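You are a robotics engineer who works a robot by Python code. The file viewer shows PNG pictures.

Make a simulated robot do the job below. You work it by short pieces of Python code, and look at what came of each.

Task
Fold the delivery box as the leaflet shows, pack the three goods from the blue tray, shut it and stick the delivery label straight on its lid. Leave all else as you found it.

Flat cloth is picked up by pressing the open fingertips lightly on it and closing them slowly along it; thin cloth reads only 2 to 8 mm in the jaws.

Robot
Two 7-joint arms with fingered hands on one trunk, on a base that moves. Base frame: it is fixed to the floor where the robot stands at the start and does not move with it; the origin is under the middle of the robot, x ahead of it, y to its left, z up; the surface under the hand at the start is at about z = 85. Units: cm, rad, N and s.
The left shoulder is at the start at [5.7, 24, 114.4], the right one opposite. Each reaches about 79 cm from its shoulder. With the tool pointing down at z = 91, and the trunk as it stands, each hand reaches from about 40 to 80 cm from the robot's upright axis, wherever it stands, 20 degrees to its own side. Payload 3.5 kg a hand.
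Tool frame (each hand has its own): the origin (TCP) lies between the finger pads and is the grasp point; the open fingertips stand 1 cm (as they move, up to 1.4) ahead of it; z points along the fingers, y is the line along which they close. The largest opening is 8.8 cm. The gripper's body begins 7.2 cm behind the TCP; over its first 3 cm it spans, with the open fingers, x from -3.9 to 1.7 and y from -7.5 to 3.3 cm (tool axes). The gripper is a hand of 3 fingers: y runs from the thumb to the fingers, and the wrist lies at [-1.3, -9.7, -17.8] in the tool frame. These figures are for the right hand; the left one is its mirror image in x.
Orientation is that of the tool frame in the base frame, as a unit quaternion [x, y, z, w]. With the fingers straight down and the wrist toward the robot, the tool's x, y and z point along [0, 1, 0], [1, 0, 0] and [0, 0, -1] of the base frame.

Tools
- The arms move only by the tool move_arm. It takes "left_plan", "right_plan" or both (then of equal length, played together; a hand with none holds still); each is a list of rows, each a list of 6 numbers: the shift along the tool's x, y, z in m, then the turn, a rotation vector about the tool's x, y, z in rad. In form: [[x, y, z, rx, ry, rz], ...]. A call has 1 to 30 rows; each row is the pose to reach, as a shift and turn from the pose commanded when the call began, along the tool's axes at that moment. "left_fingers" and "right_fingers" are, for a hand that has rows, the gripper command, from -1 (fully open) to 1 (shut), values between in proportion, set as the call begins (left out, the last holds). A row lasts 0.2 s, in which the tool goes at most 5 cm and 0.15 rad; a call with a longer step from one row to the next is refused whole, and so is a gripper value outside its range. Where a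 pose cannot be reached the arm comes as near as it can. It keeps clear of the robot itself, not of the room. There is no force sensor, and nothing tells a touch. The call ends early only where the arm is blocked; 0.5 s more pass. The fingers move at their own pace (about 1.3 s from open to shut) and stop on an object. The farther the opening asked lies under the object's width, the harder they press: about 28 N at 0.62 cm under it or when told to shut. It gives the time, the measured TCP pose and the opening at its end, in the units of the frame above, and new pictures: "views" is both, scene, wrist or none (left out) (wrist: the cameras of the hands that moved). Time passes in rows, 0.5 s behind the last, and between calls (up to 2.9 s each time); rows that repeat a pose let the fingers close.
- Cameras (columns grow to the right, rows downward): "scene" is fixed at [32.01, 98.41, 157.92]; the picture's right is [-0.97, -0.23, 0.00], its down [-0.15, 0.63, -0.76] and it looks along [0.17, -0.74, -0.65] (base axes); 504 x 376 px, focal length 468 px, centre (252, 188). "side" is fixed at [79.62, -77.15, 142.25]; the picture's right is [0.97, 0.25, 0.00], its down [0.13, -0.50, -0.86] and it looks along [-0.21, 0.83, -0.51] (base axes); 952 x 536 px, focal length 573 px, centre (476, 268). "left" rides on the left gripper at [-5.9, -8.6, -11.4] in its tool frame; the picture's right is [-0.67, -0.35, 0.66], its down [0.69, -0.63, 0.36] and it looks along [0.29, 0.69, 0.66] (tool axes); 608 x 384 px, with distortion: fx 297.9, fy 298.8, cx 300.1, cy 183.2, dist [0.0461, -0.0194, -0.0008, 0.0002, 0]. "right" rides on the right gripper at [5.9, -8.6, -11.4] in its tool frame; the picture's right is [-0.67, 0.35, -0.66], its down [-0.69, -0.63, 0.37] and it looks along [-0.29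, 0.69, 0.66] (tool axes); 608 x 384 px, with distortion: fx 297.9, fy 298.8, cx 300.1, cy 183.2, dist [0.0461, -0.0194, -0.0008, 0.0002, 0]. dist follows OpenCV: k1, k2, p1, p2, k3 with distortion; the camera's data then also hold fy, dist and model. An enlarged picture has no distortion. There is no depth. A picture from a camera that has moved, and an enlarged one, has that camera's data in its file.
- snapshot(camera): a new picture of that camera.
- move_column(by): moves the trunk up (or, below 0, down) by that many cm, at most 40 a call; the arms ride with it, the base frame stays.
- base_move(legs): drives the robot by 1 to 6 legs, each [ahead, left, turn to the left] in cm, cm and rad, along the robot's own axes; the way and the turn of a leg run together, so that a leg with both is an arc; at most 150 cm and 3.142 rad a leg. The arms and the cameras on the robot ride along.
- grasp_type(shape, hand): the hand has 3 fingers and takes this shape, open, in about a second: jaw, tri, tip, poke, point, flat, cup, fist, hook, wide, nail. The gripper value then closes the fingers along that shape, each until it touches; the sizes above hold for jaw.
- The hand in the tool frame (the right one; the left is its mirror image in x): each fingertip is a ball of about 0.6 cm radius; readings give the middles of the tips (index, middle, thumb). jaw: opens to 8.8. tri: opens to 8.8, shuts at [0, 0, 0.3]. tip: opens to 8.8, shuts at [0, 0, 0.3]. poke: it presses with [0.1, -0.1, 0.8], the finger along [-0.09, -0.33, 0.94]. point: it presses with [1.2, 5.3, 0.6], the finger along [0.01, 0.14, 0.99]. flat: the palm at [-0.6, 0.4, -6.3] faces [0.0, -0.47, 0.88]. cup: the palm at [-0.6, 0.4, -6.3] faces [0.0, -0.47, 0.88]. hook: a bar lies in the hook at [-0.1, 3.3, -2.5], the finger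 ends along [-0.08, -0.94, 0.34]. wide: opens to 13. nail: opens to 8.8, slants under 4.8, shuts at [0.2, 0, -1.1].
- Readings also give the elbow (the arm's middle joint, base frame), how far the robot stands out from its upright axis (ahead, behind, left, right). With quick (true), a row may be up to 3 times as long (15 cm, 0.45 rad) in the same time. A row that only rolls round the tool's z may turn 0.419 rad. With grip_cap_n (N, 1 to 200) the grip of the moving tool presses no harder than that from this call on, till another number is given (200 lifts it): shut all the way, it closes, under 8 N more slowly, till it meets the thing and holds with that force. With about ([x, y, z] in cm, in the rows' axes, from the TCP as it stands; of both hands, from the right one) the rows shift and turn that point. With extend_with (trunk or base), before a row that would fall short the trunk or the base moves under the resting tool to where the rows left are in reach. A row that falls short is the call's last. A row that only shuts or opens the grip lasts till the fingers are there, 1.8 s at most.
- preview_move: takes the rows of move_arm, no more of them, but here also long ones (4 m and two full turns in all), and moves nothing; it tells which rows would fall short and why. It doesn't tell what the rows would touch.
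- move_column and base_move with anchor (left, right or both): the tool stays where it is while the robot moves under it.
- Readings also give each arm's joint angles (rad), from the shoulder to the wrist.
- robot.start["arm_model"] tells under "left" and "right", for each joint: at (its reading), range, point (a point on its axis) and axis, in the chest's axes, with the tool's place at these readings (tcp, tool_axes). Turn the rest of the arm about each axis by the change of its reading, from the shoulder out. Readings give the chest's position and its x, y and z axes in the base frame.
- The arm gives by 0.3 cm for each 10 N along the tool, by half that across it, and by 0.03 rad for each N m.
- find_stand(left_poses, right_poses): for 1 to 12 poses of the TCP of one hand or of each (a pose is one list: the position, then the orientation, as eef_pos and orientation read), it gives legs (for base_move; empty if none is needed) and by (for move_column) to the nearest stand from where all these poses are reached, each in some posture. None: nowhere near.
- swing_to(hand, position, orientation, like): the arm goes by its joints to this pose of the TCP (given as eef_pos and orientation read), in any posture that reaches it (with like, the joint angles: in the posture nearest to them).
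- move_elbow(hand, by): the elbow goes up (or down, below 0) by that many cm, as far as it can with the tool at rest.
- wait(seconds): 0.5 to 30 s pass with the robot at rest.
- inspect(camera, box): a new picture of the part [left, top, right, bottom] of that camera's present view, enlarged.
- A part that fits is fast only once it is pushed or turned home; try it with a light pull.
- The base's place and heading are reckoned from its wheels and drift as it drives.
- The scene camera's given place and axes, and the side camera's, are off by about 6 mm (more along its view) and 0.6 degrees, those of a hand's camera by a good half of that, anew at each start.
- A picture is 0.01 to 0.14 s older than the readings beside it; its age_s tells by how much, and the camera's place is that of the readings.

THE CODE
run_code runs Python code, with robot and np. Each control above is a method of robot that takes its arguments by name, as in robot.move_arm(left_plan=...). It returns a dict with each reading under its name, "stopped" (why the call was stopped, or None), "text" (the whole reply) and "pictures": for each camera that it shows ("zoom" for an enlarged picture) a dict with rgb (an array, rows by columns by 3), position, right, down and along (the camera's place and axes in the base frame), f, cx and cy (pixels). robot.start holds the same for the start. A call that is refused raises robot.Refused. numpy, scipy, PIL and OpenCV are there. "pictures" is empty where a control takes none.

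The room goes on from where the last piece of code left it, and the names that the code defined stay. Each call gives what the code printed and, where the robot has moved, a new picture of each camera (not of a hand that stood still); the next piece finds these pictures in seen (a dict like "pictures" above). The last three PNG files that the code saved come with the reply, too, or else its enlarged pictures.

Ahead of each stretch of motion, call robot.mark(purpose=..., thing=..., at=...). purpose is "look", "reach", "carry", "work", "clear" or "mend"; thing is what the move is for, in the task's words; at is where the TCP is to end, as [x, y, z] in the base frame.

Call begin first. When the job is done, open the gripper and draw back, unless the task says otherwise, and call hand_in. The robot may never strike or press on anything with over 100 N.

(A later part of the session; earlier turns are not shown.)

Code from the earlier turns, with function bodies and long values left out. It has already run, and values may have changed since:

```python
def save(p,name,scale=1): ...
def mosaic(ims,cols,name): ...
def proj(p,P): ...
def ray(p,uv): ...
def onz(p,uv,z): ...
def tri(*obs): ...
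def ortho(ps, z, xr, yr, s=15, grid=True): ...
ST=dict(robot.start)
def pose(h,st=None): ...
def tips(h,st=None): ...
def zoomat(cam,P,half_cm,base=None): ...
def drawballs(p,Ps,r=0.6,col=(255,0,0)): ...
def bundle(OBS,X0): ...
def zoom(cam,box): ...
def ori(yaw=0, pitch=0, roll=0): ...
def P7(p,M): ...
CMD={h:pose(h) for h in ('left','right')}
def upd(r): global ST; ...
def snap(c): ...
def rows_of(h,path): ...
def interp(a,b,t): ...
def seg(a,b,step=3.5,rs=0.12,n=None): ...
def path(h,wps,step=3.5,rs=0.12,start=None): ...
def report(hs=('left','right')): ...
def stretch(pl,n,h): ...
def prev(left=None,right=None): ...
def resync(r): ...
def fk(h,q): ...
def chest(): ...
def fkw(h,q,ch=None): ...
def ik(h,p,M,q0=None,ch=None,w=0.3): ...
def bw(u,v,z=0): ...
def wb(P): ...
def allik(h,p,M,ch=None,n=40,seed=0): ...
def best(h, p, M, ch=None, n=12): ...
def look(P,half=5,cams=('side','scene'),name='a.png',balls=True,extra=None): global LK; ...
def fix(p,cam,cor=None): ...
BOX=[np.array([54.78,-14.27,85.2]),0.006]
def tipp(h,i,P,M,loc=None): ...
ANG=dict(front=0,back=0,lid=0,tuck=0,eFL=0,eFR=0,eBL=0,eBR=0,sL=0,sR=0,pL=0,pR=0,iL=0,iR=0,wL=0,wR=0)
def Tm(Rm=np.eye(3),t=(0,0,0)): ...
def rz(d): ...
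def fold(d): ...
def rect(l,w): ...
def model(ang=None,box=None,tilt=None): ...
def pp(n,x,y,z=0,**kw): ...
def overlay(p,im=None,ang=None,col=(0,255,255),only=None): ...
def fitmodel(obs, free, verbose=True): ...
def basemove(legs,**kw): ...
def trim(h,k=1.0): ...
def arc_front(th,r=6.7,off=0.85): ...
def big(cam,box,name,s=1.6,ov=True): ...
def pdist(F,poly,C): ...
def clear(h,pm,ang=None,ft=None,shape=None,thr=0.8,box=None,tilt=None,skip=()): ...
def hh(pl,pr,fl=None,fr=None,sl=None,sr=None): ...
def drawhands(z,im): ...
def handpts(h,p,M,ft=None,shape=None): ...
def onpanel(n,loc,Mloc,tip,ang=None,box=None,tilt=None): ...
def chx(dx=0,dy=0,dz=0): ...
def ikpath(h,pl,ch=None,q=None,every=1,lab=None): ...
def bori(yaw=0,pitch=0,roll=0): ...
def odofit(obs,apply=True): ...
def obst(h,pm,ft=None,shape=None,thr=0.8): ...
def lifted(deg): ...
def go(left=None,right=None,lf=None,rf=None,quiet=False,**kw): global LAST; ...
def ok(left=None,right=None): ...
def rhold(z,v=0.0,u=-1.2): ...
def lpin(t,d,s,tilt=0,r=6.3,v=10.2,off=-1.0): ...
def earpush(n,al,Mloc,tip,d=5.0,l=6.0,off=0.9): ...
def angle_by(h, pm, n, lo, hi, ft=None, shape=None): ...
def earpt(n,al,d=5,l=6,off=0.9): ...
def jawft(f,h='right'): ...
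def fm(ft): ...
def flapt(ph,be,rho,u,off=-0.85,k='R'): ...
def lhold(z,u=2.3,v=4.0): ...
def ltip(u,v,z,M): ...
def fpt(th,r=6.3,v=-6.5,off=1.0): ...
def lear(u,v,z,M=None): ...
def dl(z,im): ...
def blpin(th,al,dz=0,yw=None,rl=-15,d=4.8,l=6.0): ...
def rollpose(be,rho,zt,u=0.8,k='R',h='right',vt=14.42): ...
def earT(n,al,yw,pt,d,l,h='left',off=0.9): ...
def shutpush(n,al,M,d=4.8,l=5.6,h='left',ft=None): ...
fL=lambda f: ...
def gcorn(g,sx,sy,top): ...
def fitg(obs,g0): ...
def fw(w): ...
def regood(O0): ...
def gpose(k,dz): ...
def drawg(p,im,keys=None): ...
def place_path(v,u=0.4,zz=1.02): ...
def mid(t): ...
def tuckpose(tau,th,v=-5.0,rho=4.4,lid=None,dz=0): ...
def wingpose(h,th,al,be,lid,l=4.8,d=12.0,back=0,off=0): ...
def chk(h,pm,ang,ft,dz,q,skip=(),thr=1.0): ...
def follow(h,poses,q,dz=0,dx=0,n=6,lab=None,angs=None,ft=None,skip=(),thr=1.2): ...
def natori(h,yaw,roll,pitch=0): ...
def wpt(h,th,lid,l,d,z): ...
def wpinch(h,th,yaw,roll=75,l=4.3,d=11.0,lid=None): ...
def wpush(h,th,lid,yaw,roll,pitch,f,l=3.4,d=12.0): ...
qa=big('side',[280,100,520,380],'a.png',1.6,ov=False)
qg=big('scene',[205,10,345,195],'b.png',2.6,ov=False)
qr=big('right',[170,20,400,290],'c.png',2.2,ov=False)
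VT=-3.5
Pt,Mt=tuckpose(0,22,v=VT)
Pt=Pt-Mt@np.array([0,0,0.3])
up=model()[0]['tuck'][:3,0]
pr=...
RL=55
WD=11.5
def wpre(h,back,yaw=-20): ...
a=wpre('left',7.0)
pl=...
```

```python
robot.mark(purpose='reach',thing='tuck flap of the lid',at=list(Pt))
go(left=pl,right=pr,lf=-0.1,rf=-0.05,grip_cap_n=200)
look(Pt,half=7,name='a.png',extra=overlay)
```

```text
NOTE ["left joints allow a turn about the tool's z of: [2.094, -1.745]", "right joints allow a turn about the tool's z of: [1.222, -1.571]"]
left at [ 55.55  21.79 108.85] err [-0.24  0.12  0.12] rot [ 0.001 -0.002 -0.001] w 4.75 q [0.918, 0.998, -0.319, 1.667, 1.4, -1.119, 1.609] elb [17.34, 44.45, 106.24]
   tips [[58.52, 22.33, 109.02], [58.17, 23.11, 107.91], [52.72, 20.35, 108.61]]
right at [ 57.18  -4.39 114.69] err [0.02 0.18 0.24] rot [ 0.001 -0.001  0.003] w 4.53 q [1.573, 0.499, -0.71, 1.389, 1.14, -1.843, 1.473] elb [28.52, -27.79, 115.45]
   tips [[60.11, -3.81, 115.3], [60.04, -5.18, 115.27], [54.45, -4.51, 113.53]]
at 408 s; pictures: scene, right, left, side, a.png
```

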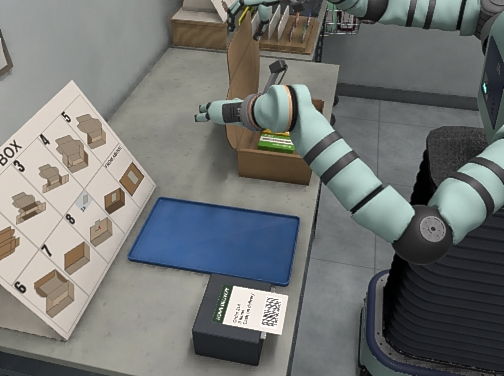

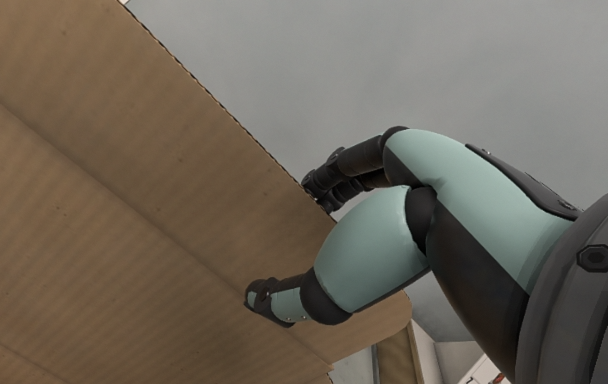

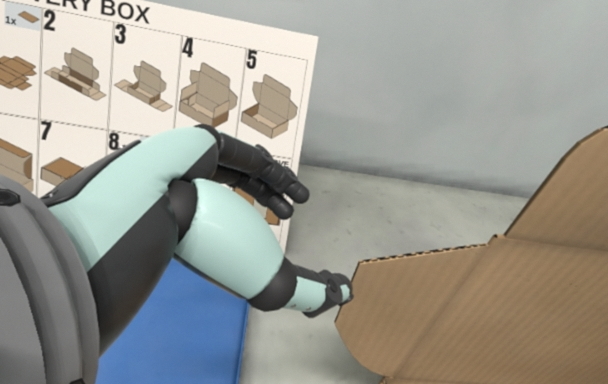

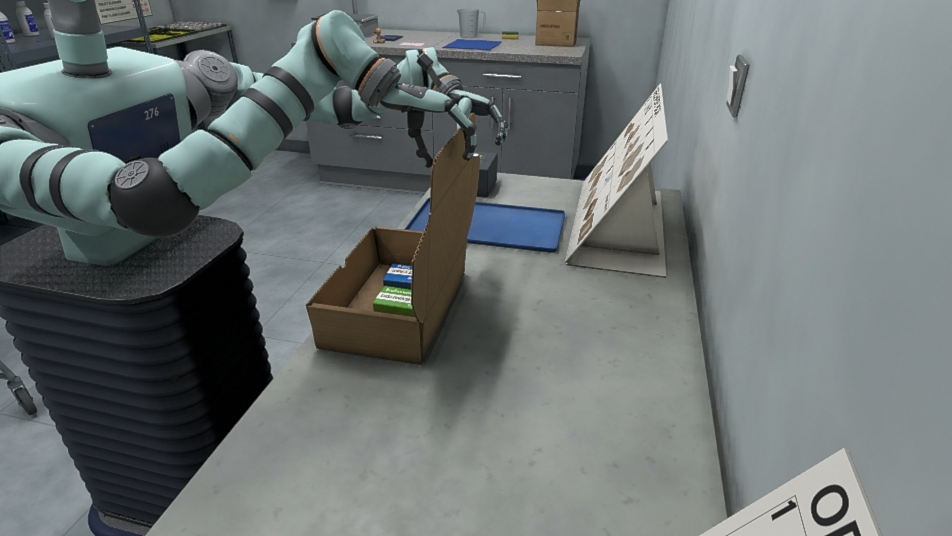

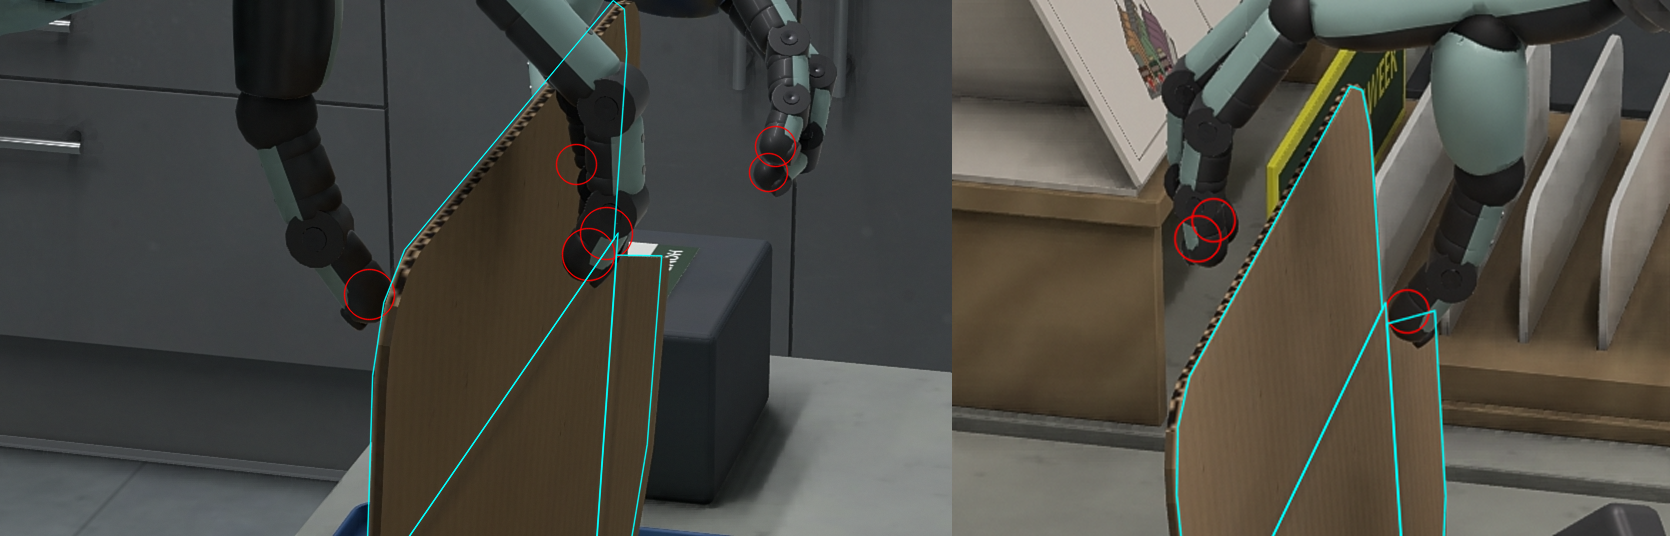

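```python
def tp(tau,th,rho=4.4,dz=0):
    P,M=tuckpose(tau,th,v=VT,rho=rho,dz=dz); return (P-M@np.array([0,0,0.3]),M)
robot.mark(purpose='work',thing='tuck flap of the lid',at=list(tp(104,92)[0]))
go(right=[CMD['right']],rf=1,quiet=True); print(ST['right_width'],ST['right_fingertips'])
TH=lambda t:np.interp(t,[0,30,60,85,104],[22,50,72,86,95])
pr=[tp(t,TH(t),dz=-0.1) for t in np.linspace(0,56,9)[1:]]
if ok(right=pr): go(right=pr)
ANG['tuck']=56
look(pr[-1][0]-[0,0,3],half=9,name='a.png',extra=overlay)
```

```text
NOTE ["right joints allow a turn about the tool's z of: [1.222, -1.571]"]
0.01 [[0.51, 0.23, 0.35], [-0.94, 0.27, 0.26], [0.01, -0.7, 0.16]]
every row is in reach
right fingertips at the last pose, as now bent (base frame): [[53.6, -4.3, 112.8], [53.6, -5.7, 112.9], [53.1, -4.8, 112.0]]
NOTE ["right joints allow a turn about the tool's z of: [1.571, -3.84]"]
right at [ 53.02  -4.79 112.94] err [-0.14 -0.11  0.32] rot [0.003 0.007 0.005] w 0.01 q [1.257, 0.634, -0.993, 1.908, 0.058, -1.625, 1.88] elb [25.9, -34.07, 106.38]
   tips [[53.42, -4.27, 113.0], [53.4, -5.72, 113.07], [52.86, -4.78, 112.24]]
at 413 s; pictures: scene, right, side, a.png
```

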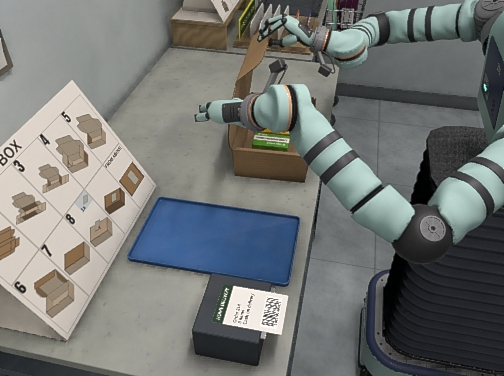

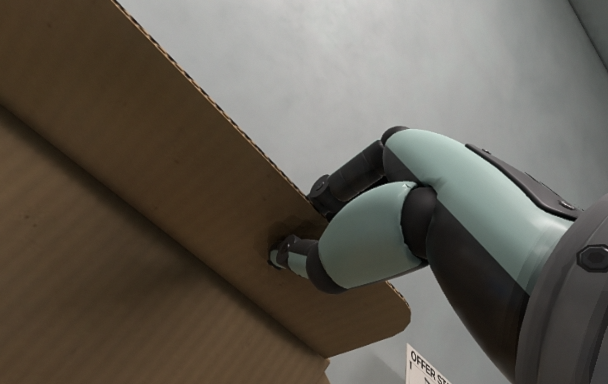

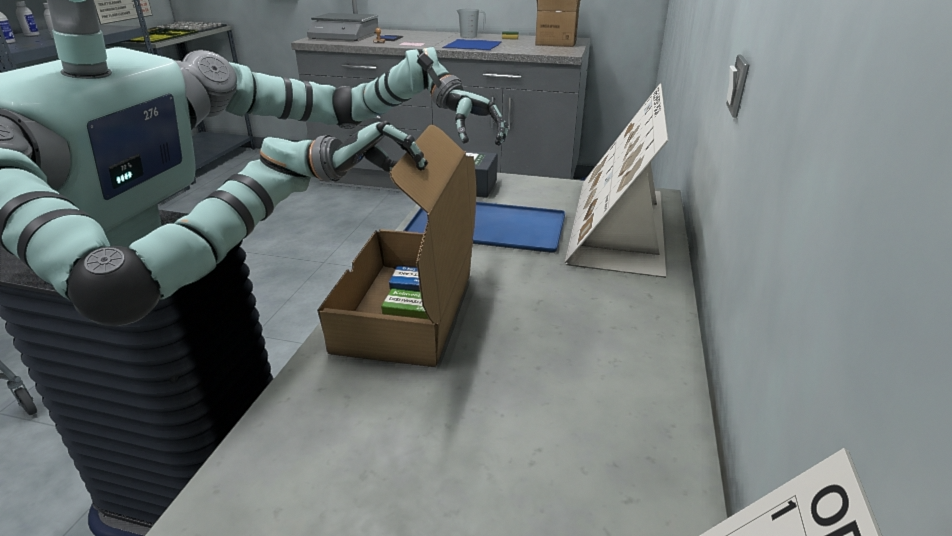

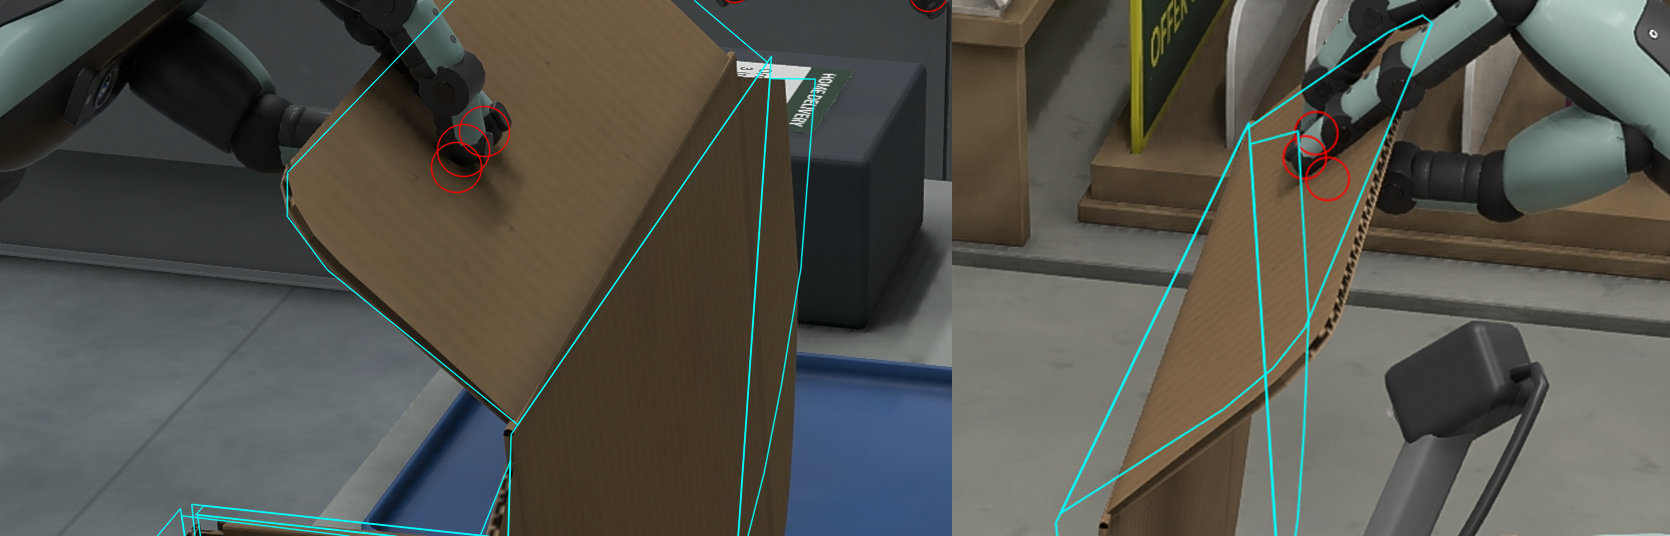

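```python
qa=big('side',[280,100,520,380],'a.png',1.6,ov=False)
qg=big('scene',[205,10,345,195],'b.png',2.6,ov=False)
```

```text
at 413 s; pictures: a.png, b.png
```

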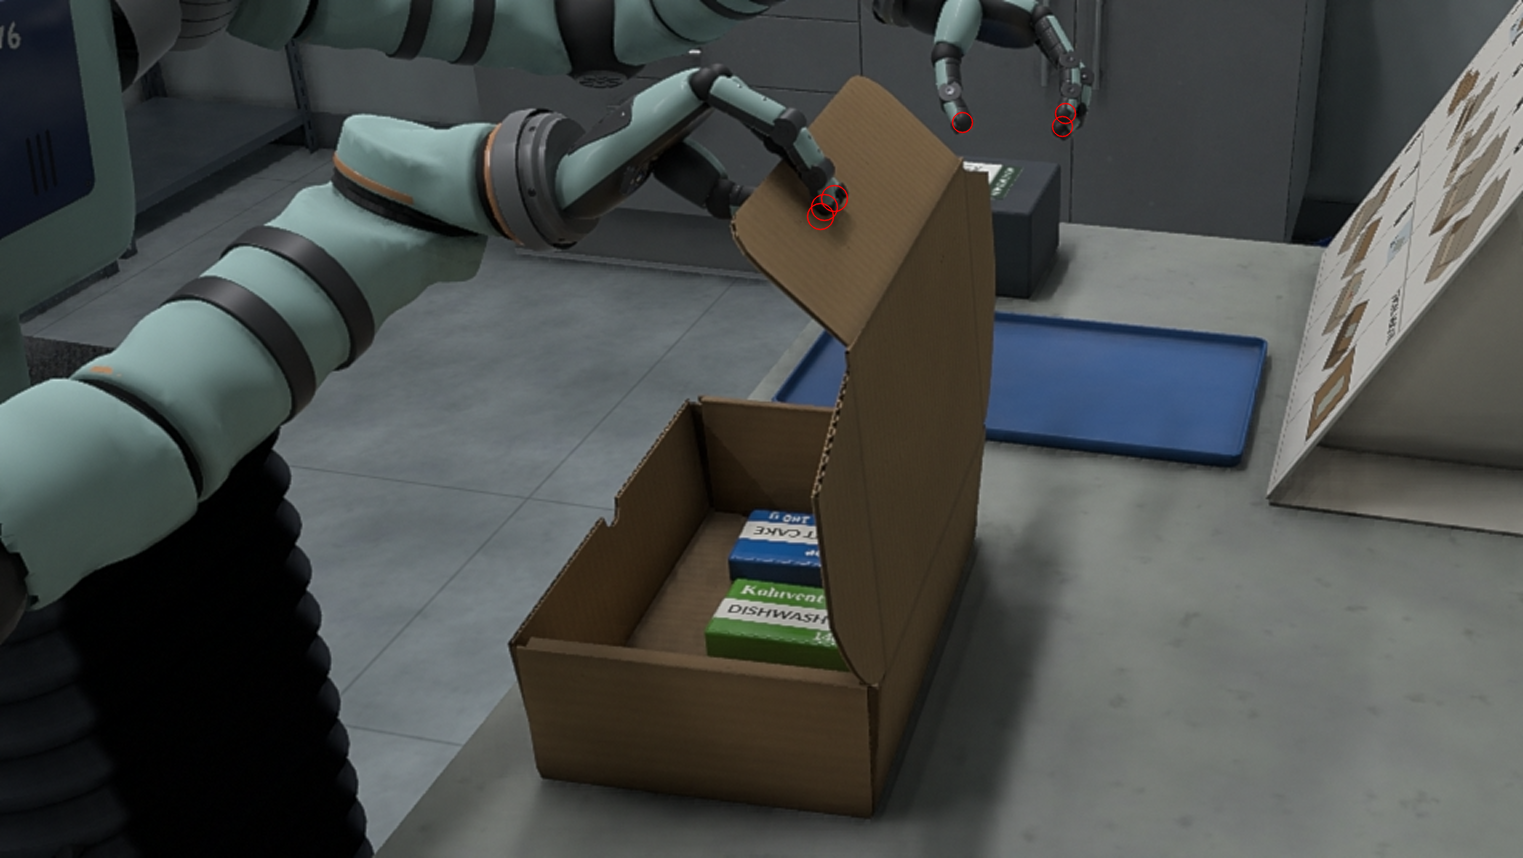

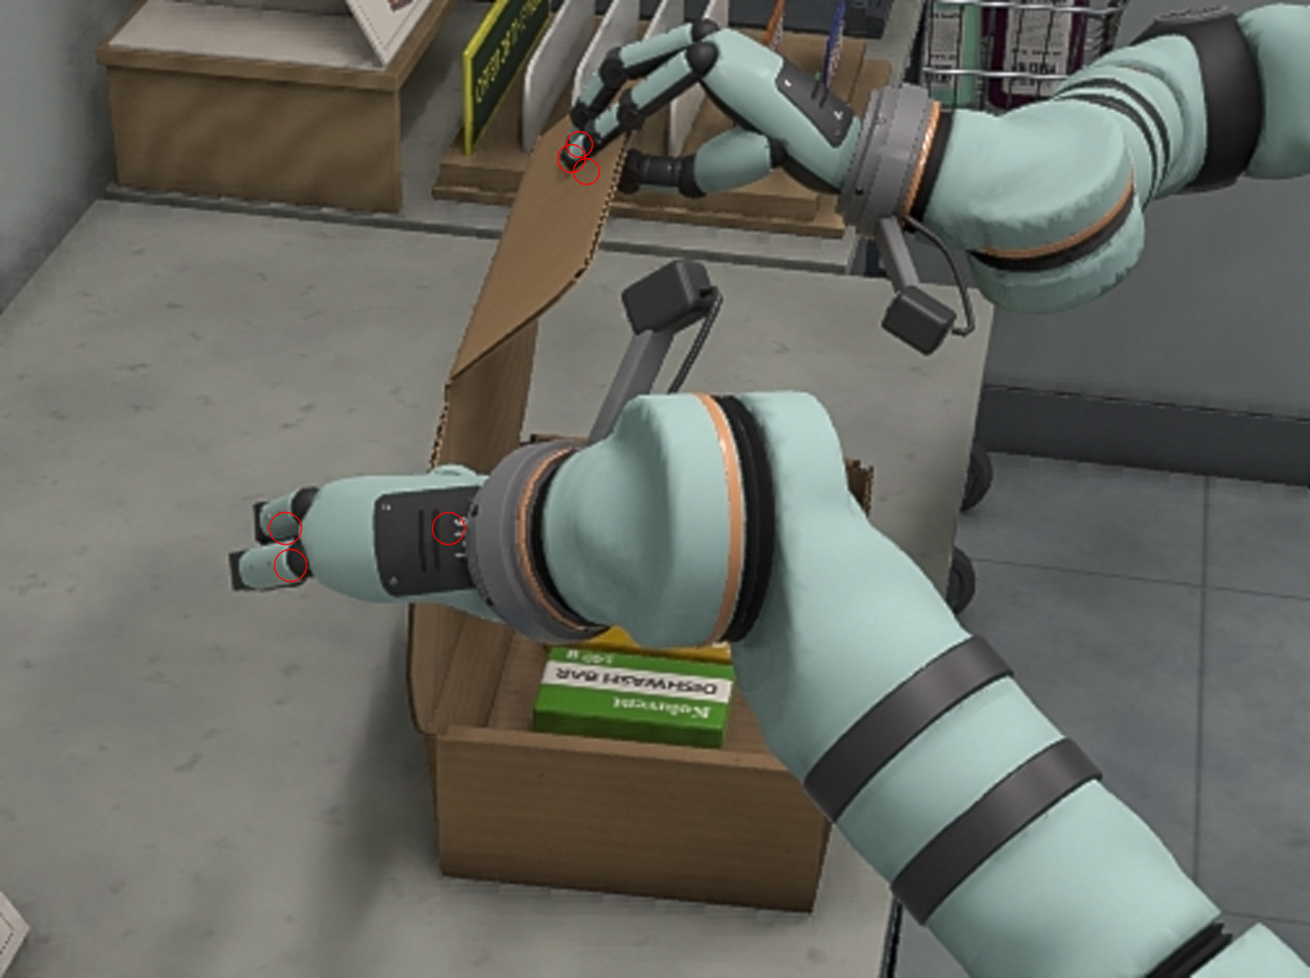

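```python
B0=[BOX[0].copy(),BOX[1]]
fitmodel([(qa,(541,777),'base',(-8.75,-13.8,-0.25)),(qa,(873,818),'base',(8.75,-13.8,-0.25)),(qa,(975,541),'base',(8.75,13.8,-0.25)),(qg,(443,874),'base',(8.75,13.8,-0.25)),(qg,(811,910),'base',(-8.75,13.8,-0.25)),(qa,(511,645),'front',(7.85,13.3,-0.13)),(qa,(689,401),'front',(7.85,-13.3,-0.13)),(qa,(816,498),'wR',(7,13.6,-0.13)),(qa,(986,173),'wL',(7,-13.6,-0.2)),(qa,(848,349),'lid',(16.75,-12.3,-0.13)),(qg,(449,381),'lid',(16.75,12.3,-0.13)),(qa,(735,230),'tuck',(6.7,-11.3,-0.13)),(qg,(581,273),'tuck',(6.7,11.3,-0.13))],['xy','yaw','lid','tuck'])
F=model()[0]['tuck']; print(np.round((tips('right')-F[:3,3])@F[:3,:3],2))
```

```text
BOX [array([48.031, -1.854, 85.2  ]), np.float64(0.07493628285859837)] tilt [0 0] {'lid': 9.1, 'tuck': 42.4} res [-0.15  0.3   0.07  0.27  0.12 -0.38 -0.13  0.17  0.19  0.2   0.06  0.04 -0.04 -0.06 -0.13  0.09  0.01 -0.12 -0.02  0.15  0.06  0.1   0.    0.16 -0.19  0.05]
[[ 4.2  -2.81 -0.5 ]
 [ 4.34 -4.26 -0.46]
 [ 4.11 -3.28  0.46]]
at 413 s; pictures: none, as the robot has not moved
```

```python
def tp2(tau,th,lid,rho=4.2,v=-3.4,dz=0):
    P,_=tuckpose(tau,th,v=v,rho=rho,lid=lid,dz=dz)
    Fh=model({'tuck':th,'lid':0.5},box=B0)[0]['tuck'][:3,:3]; M=np.stack([Fh[:,1],-Fh[:,2],-Fh[:,0]],1)
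    return (P-M@np.array([0,-0.2,0.3]),M)
print(tp2(42.4,69,9.1)[0],CMD['right'][0],pose('right')[0])
ts=np.linspace(42.4,105,10)[1:]
pr=[tp2(t,np.interp(t,[42,70,105],[69,85,97]),np.interp(t,[42,105],[9,5]),dz=-0.2) for t in ts]
for t,pm in zip(ts,pr): print(round(t),np.round(wb(pm[0]),1),clear('right',pm,{'tuck':t,'lid':np.interp(t,[42,105],[9,5])},ft=jawft(1),thr=3,skip=('tuck',)),hh(CMD['left'],pm,jawft(-0.1,'left'),jawft(1)))
print(ok(right=pr))
```

```text
[ 53.028  -4.88  113.039] [ 53.159  -4.677 112.623] [ 53.02  -4.79 112.94]
49 [ 4.6 -3.4 27.3]  tip2/cam 22.0
56 [ 4.4 -3.4 26.9]  tip2/cam 22.0
63 [ 4.3 -3.4 26.5]  tip2/cam 22.0
70 [ 4.2 -3.4 26. ]  tip2/cam 22.0
77 [ 4.2 -3.4 25.5]  tip2/cam 22.0
84 [ 4.3 -3.4 25.1]  tip2/cam 22.0
91 [ 4.4 -3.4 24.6]  tip2/cam 22.1
98 [ 4.5 -3.4 24.1]  tip2/cam 22.1
105 [ 4.7 -3.4 23.6] wrist-front 1.8 tip2/cam 22.2
every row is in reach
right fingertips at the last pose, as now bent (base frame): [[53.3, -4.5, 109.1], [53.4, -5.9, 109.2], [53.3, -5.0, 108.2]]
True
at 413 s; pictures: scene, side
```

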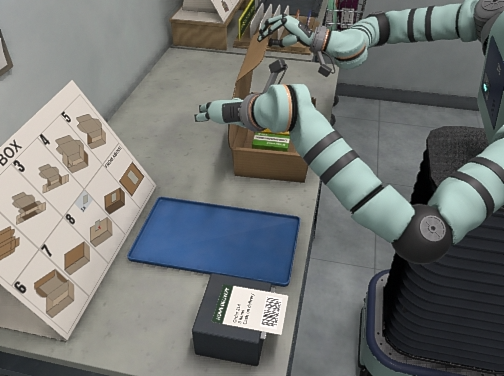

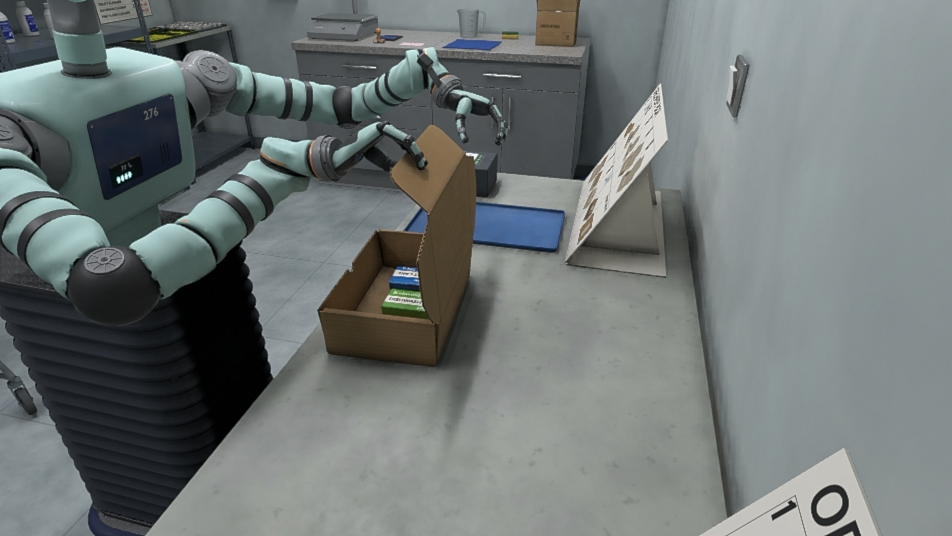

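```python
pr=[tp2(t,np.interp(t,[42,70,105],[69,83,92]),np.interp(t,[42,105],[9,5]),dz=-0.25) for t in ts]
go(right=pr)
ANG['tuck']=104; ANG['lid']=5
qa=big('side',[280,100,520,380],'a.png',1.6,ov=False)
qg=big('scene',[205,10,345,195],'b.png',2.6,ov=False)
```

```text
NOTE ["right joints allow a turn about the tool's z of: [1.396, -2.618]"]
right at [ 52.78  -4.91 109.34] err [-0.24 -0.03  0.55] rot [-0.001 -0.011  0.003] w 0.01 q [1.154, 0.583, -1.196, 1.696, -0.604, -1.616, 2.271] elb [24.53, -33.56, 103.0]
   tips [[53.09, -4.45, 109.67], [53.07, -5.84, 109.61], [52.97, -4.79, 108.75]]
at 415 s; pictures: scene, right, side, a.png, b.png
```

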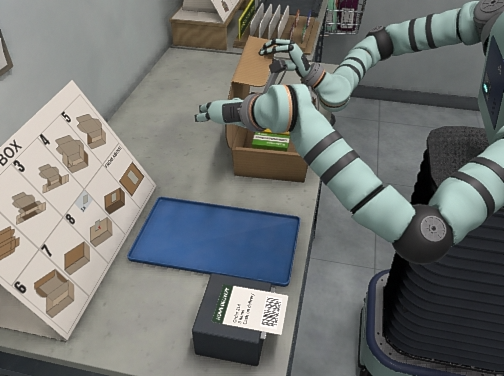

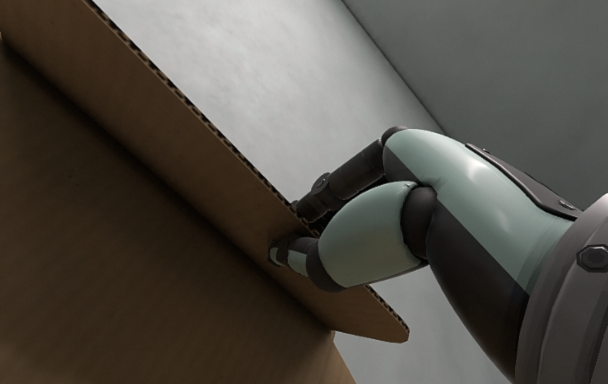

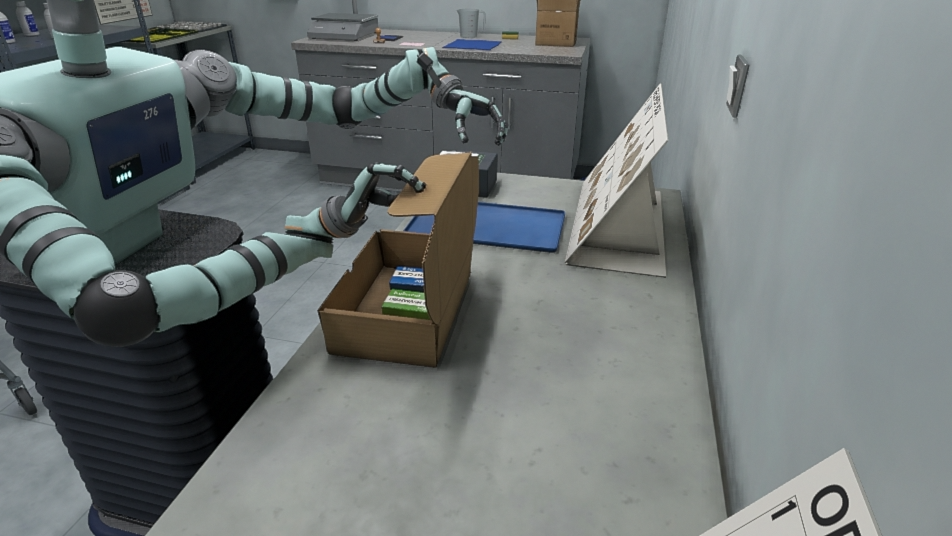

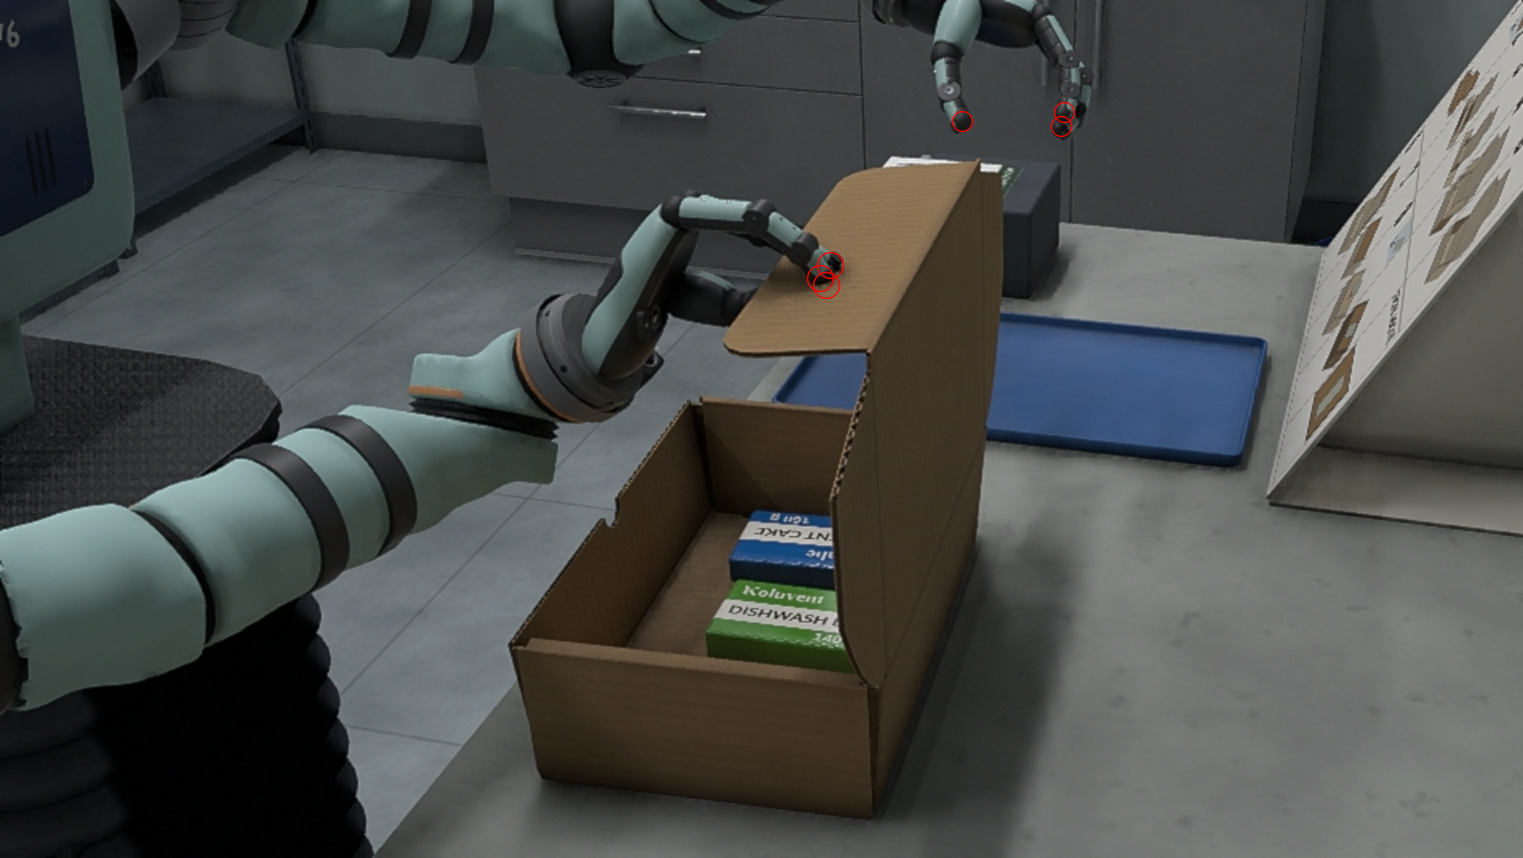

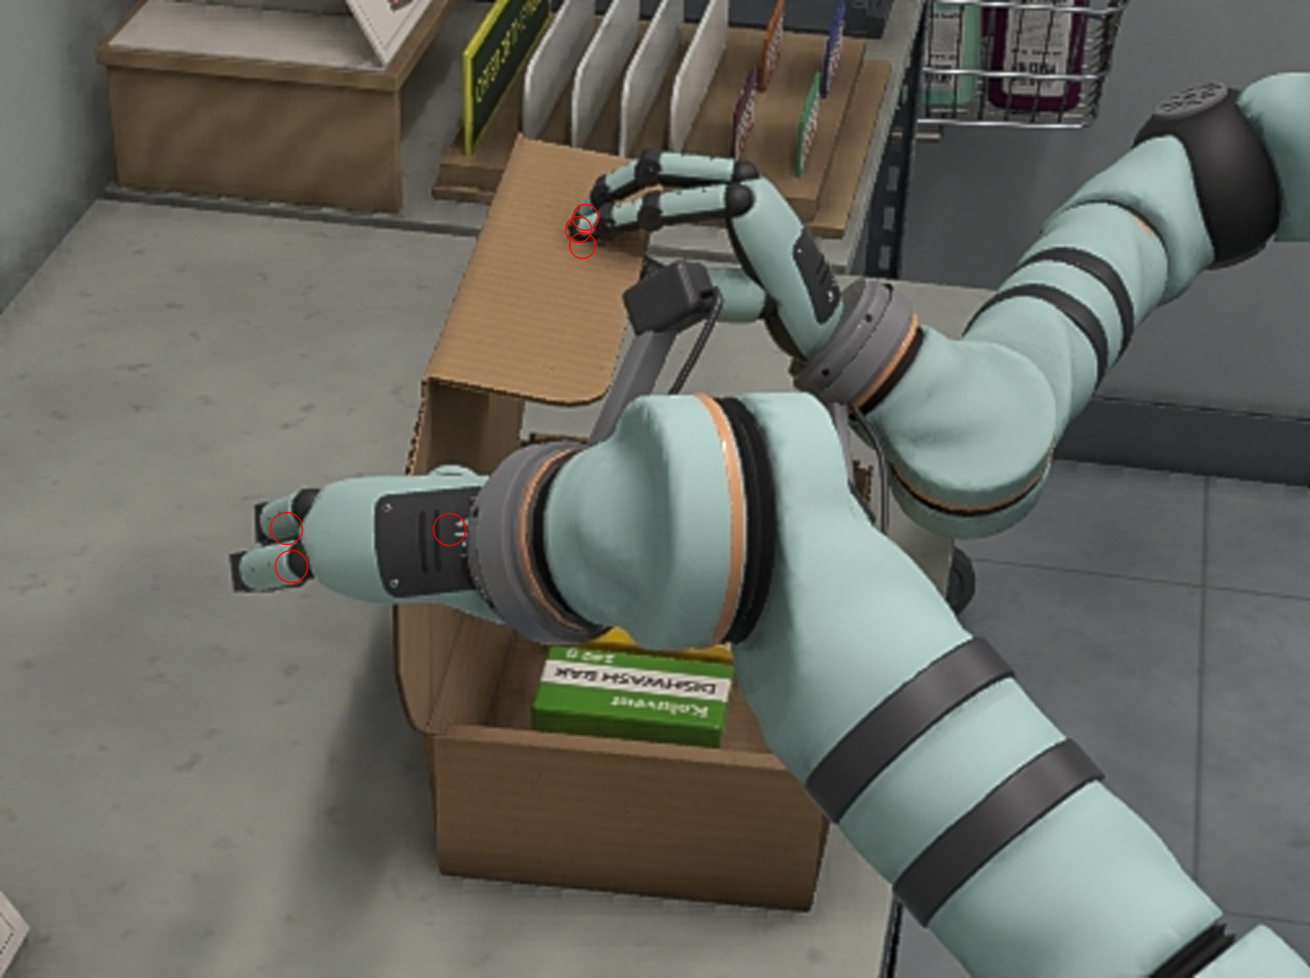

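```python
fitmodel([(qa,(541,778),'base',(-8.75,-13.8,-0.25)),(qa,(874,819),'base',(8.75,-13.8,-0.25)),(qa,(976,542),'base',(8.75,13.8,-0.25)),(qg,(441,873),'base',(8.75,13.8,-0.25)),(qg,(810,909),'base',(-8.75,13.8,-0.25)),(qa,(512,646),'front',(7.85,13.3,-0.13)),(qa,(689,402),'front',(7.85,-13.3,-0.13)),(qa,(834,498),'wR',(7,13.6,-0.13)),(qa,(1000,173),'wL',(7,-13.6,-0.2)),(qa,(868,352),'lid',(16.75,-12.3,-0.13)),(qg,(427,380),'lid',(16.75,12.3,-0.13)),(qa,(728,347),'tuck',(6.7,-11.3,-0.13)),(qg,(600,398),'tuck',(6.7,11.3,-0.13))],['xy','yaw','lid','tuck'])
F=model()[0]['tuck']; print(np.round((tips('right')-F[:3,3])@F[:3,:3],2))
```

```text
BOX [array([48.1  , -1.905, 85.2  ]), np.float64(0.07506769237286581)] tilt [0 0] {'lid': 6.0, 'tuck': 96.0} res [-0.11  0.3   0.07  0.26  0.1  -0.41 -0.09  0.18  0.17  0.2   0.05  0.03  0.   -0.09 -0.09  0.16 -0.04 -0.08  0.05  0.08  0.    0.01 -0.15  0.03 -0.18 -0.02]
[[ 4.03 -2.91 -0.38]
 [ 4.16 -4.3  -0.33]
 [ 4.29 -3.24  0.51]]
at 415 s; pictures: none, as the robot has not moved
```

```python
rel=[(94,91,6,4.2),(86,88,5.5,4.4),(74,84,4.5,5.2),(62,78,3.5,6.8),(55,72,3,9.3)]
pr=[tp2(t,th,l,rho=r) for t,th,l,r in rel]
ANG['tuck']=53; ANG['lid']=3
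a=wpre('right',6.0); b=wpinch('right',0,-20,RL,d=WD); s0=pr[-1]
pr+=path('right',[(bw(-1.5,-12,28.5),interp(s0,a,0.35)[1],4),(bw(1.5,-20,26),interp(s0,a,0.72)[1],4),(bw(6.5,-23,23.8),interp(s0,a,0.95)[1],4),(a[0],a[1],3),(b[0],b[1],2.2)],rs=0.14,start=s0)
bl=wpinch('left',0,-20,RL,d=WD); al=wpre('left',6.0)
pl_=path('left',[(al[0],al[1],2),(bl[0],bl[1],2.2)])
pl=[CMD['left']]*(len(pr)-len(pl_))+pl_
for i,pm in enumerate(pr):
    c=clear('right',pm,{'tuck':rel[i][0],'lid':rel[i][2]} if i<5 else None,ft=jawft(-0.1),thr=1.8)
    print(np.round(wb(pm[0]),1),c,hh(pl[i],pm,jawft(-0.1,'left'),jawft(-0.1)))
q=follow('right',pr[4::3]+[pr[-1]],np.array(ST['right_joint angles']))
print(ok(left=pl,right=pr))
```

```text
[ 4.3 -3.4 24.6] th-tuck 1.5 tip2/cam 22.1
[ 4.3 -3.4 25.2]  tip2/cam 22.0
[ 4.  -3.4 26.4]  tip2/cam 22.1
[ 3.4 -3.4 28.3]  tip2/cam 22.5
[ 2.1 -3.4 30.6]  cam/cam 22.9
[ 1.2 -5.5 30. ]  cam/cam 25.0
[ 0.3 -7.7 29.5]  cam/cam 27.4
[-0.6 -9.8 29. ]  cam/cam 29.9
[ -1.5 -12.   28.5]  cam/cam 32.6
[ -0.8 -14.   27.9]  cam/cam 34.7
[ -0.  -16.   27.2]  tip2/tip2 36.7
[  0.8 -18.   26.6]  tip2/tip2 38.4
[  1.5 -20.   26. ]  tip2/tip2 40.2
[  3.2 -21.   25.3]  tip2/tip2 40.9
[  4.8 -22.   24.5]  tip2/tip2 41.7
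[  6.5 -23.   23.8]  tip2/tip2 42.6
[  8.1 -22.5  23.4]  tip2/tip2 42.0
[  9.6 -21.9  23. ]  tip2/tip2 40.3
[  9.6 -20.3  21.8]  tip2/tip2 37.0
[  9.6 -18.7  20.7]  tip2/tip2 33.8
[  9.6 -17.   19.5]  tip2/tip2 30.5
   [ 2.1 -3.4 30.6] [ 1.25  0.64 -0.96  2.    0.06 -1.69  1.86] e0.00 elb [ 26. -34. 107.] wd 37 
   [-0.6 -9.8 29. ] [ 1.08  0.84 -0.71  2.2   0.41 -1.63  1.93] e0.00 elb [ 22. -41. 106.] wd 32 
   [ -0.  -16.   27.2] [ 0.96  1.06 -0.52  2.15  0.76 -1.31  1.93] e0.00 elb [ 17. -47. 108.] wd 33 
   [  3.2 -21.   25.3] [ 0.94  1.16 -0.47  1.86  1.19 -0.98  1.66] e0.00 elb [ 16. -49. 109.] wd 40 
   [  8.1 -22.5  23.4] [ 1.04  1.03 -0.49  1.48  1.57 -0.96  1.34] e0.00 elb [ 19. -46. 109.] wd 47 
   [  9.6 -18.7  20.7] [ 1.06  0.92 -0.54  1.43  1.47 -0.92  1.38] e0.00 elb [ 21. -43. 107.] wd 48 
   [  9.6 -17.   19.5] [ 1.05  0.89 -0.56  1.45  1.41 -0.91  1.43] e0.00 elb [ 21. -43. 106.] wd 48 
every row is in reach
left fingertips at the last pose, as now bent (base frame): [[59.3, 16.5, 105.0], [58.9, 17.3, 103.9], [53.6, 14.3, 104.7]]
right fingertips at the last pose, as now bent (base frame): [[59.4, -17.8, 105.0], [59.2, -18.6, 103.9], [58.5, -17.9, 104.8]]
True
at 415 s; pictures: scene, side
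```

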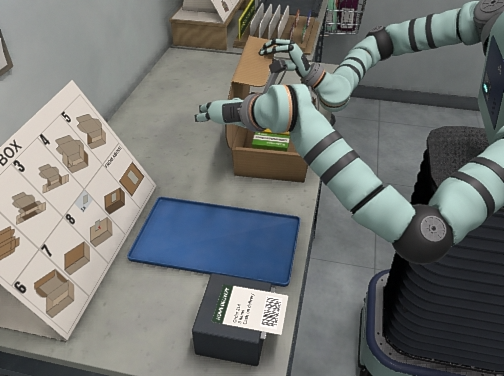

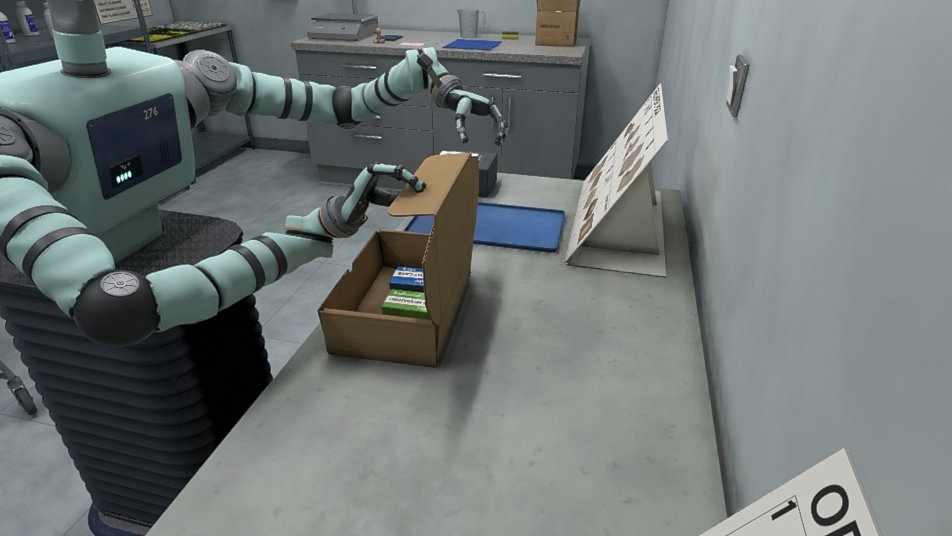

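```python
robot.mark(purpose='reach',thing='lid wings',at=list(b[0]))
pr2=pr[:-3]; pl_=path('left',[(al[0],al[1],1.0)]); pl2=[CMD['left']]*(len(pr2)-len(pl_))+pl_
go(left=pl2,right=pr2,rf=-0.1)
qa=big('side',[280,100,520,380],'a.png',1.6)
qg=big('scene',[185,10,345,195],'b.png',2.6)
```

```text
NOTE ["left joints allow a turn about the tool's z of: [2.094, -1.745]", "right joints allow a turn about the tool's z of: [1.571, -1.396]"]
left at [ 55.88  20.66 108.35] err [-0.16 -0.04  0.17] rot [-0.005  0.001 -0.001] w 4.75 q [0.925, 0.972, -0.34, 1.691, 1.302, -1.133, 1.719] elb [17.74, 43.31, 105.71]
   tips [[58.82, 21.34, 108.51], [58.43, 22.1, 107.4], [53.12, 19.09, 108.13]]
right at [ 59.25 -23.35 108.25] err [-0.09 -0.28  0.07] rot [-0.001  0.     0.004] w 4.76 q [1.082, 1.004, -0.515, 1.41, 1.616, -0.96, 1.3] elb [19.79, -45.0, 109.29]
   tips [[62.29, -23.61, 108.44], [62.09, -24.36, 107.32], [56.34, -22.36, 108.14]]
at 420 s; pictures: scene, right, left, side, a.png, b.png
```

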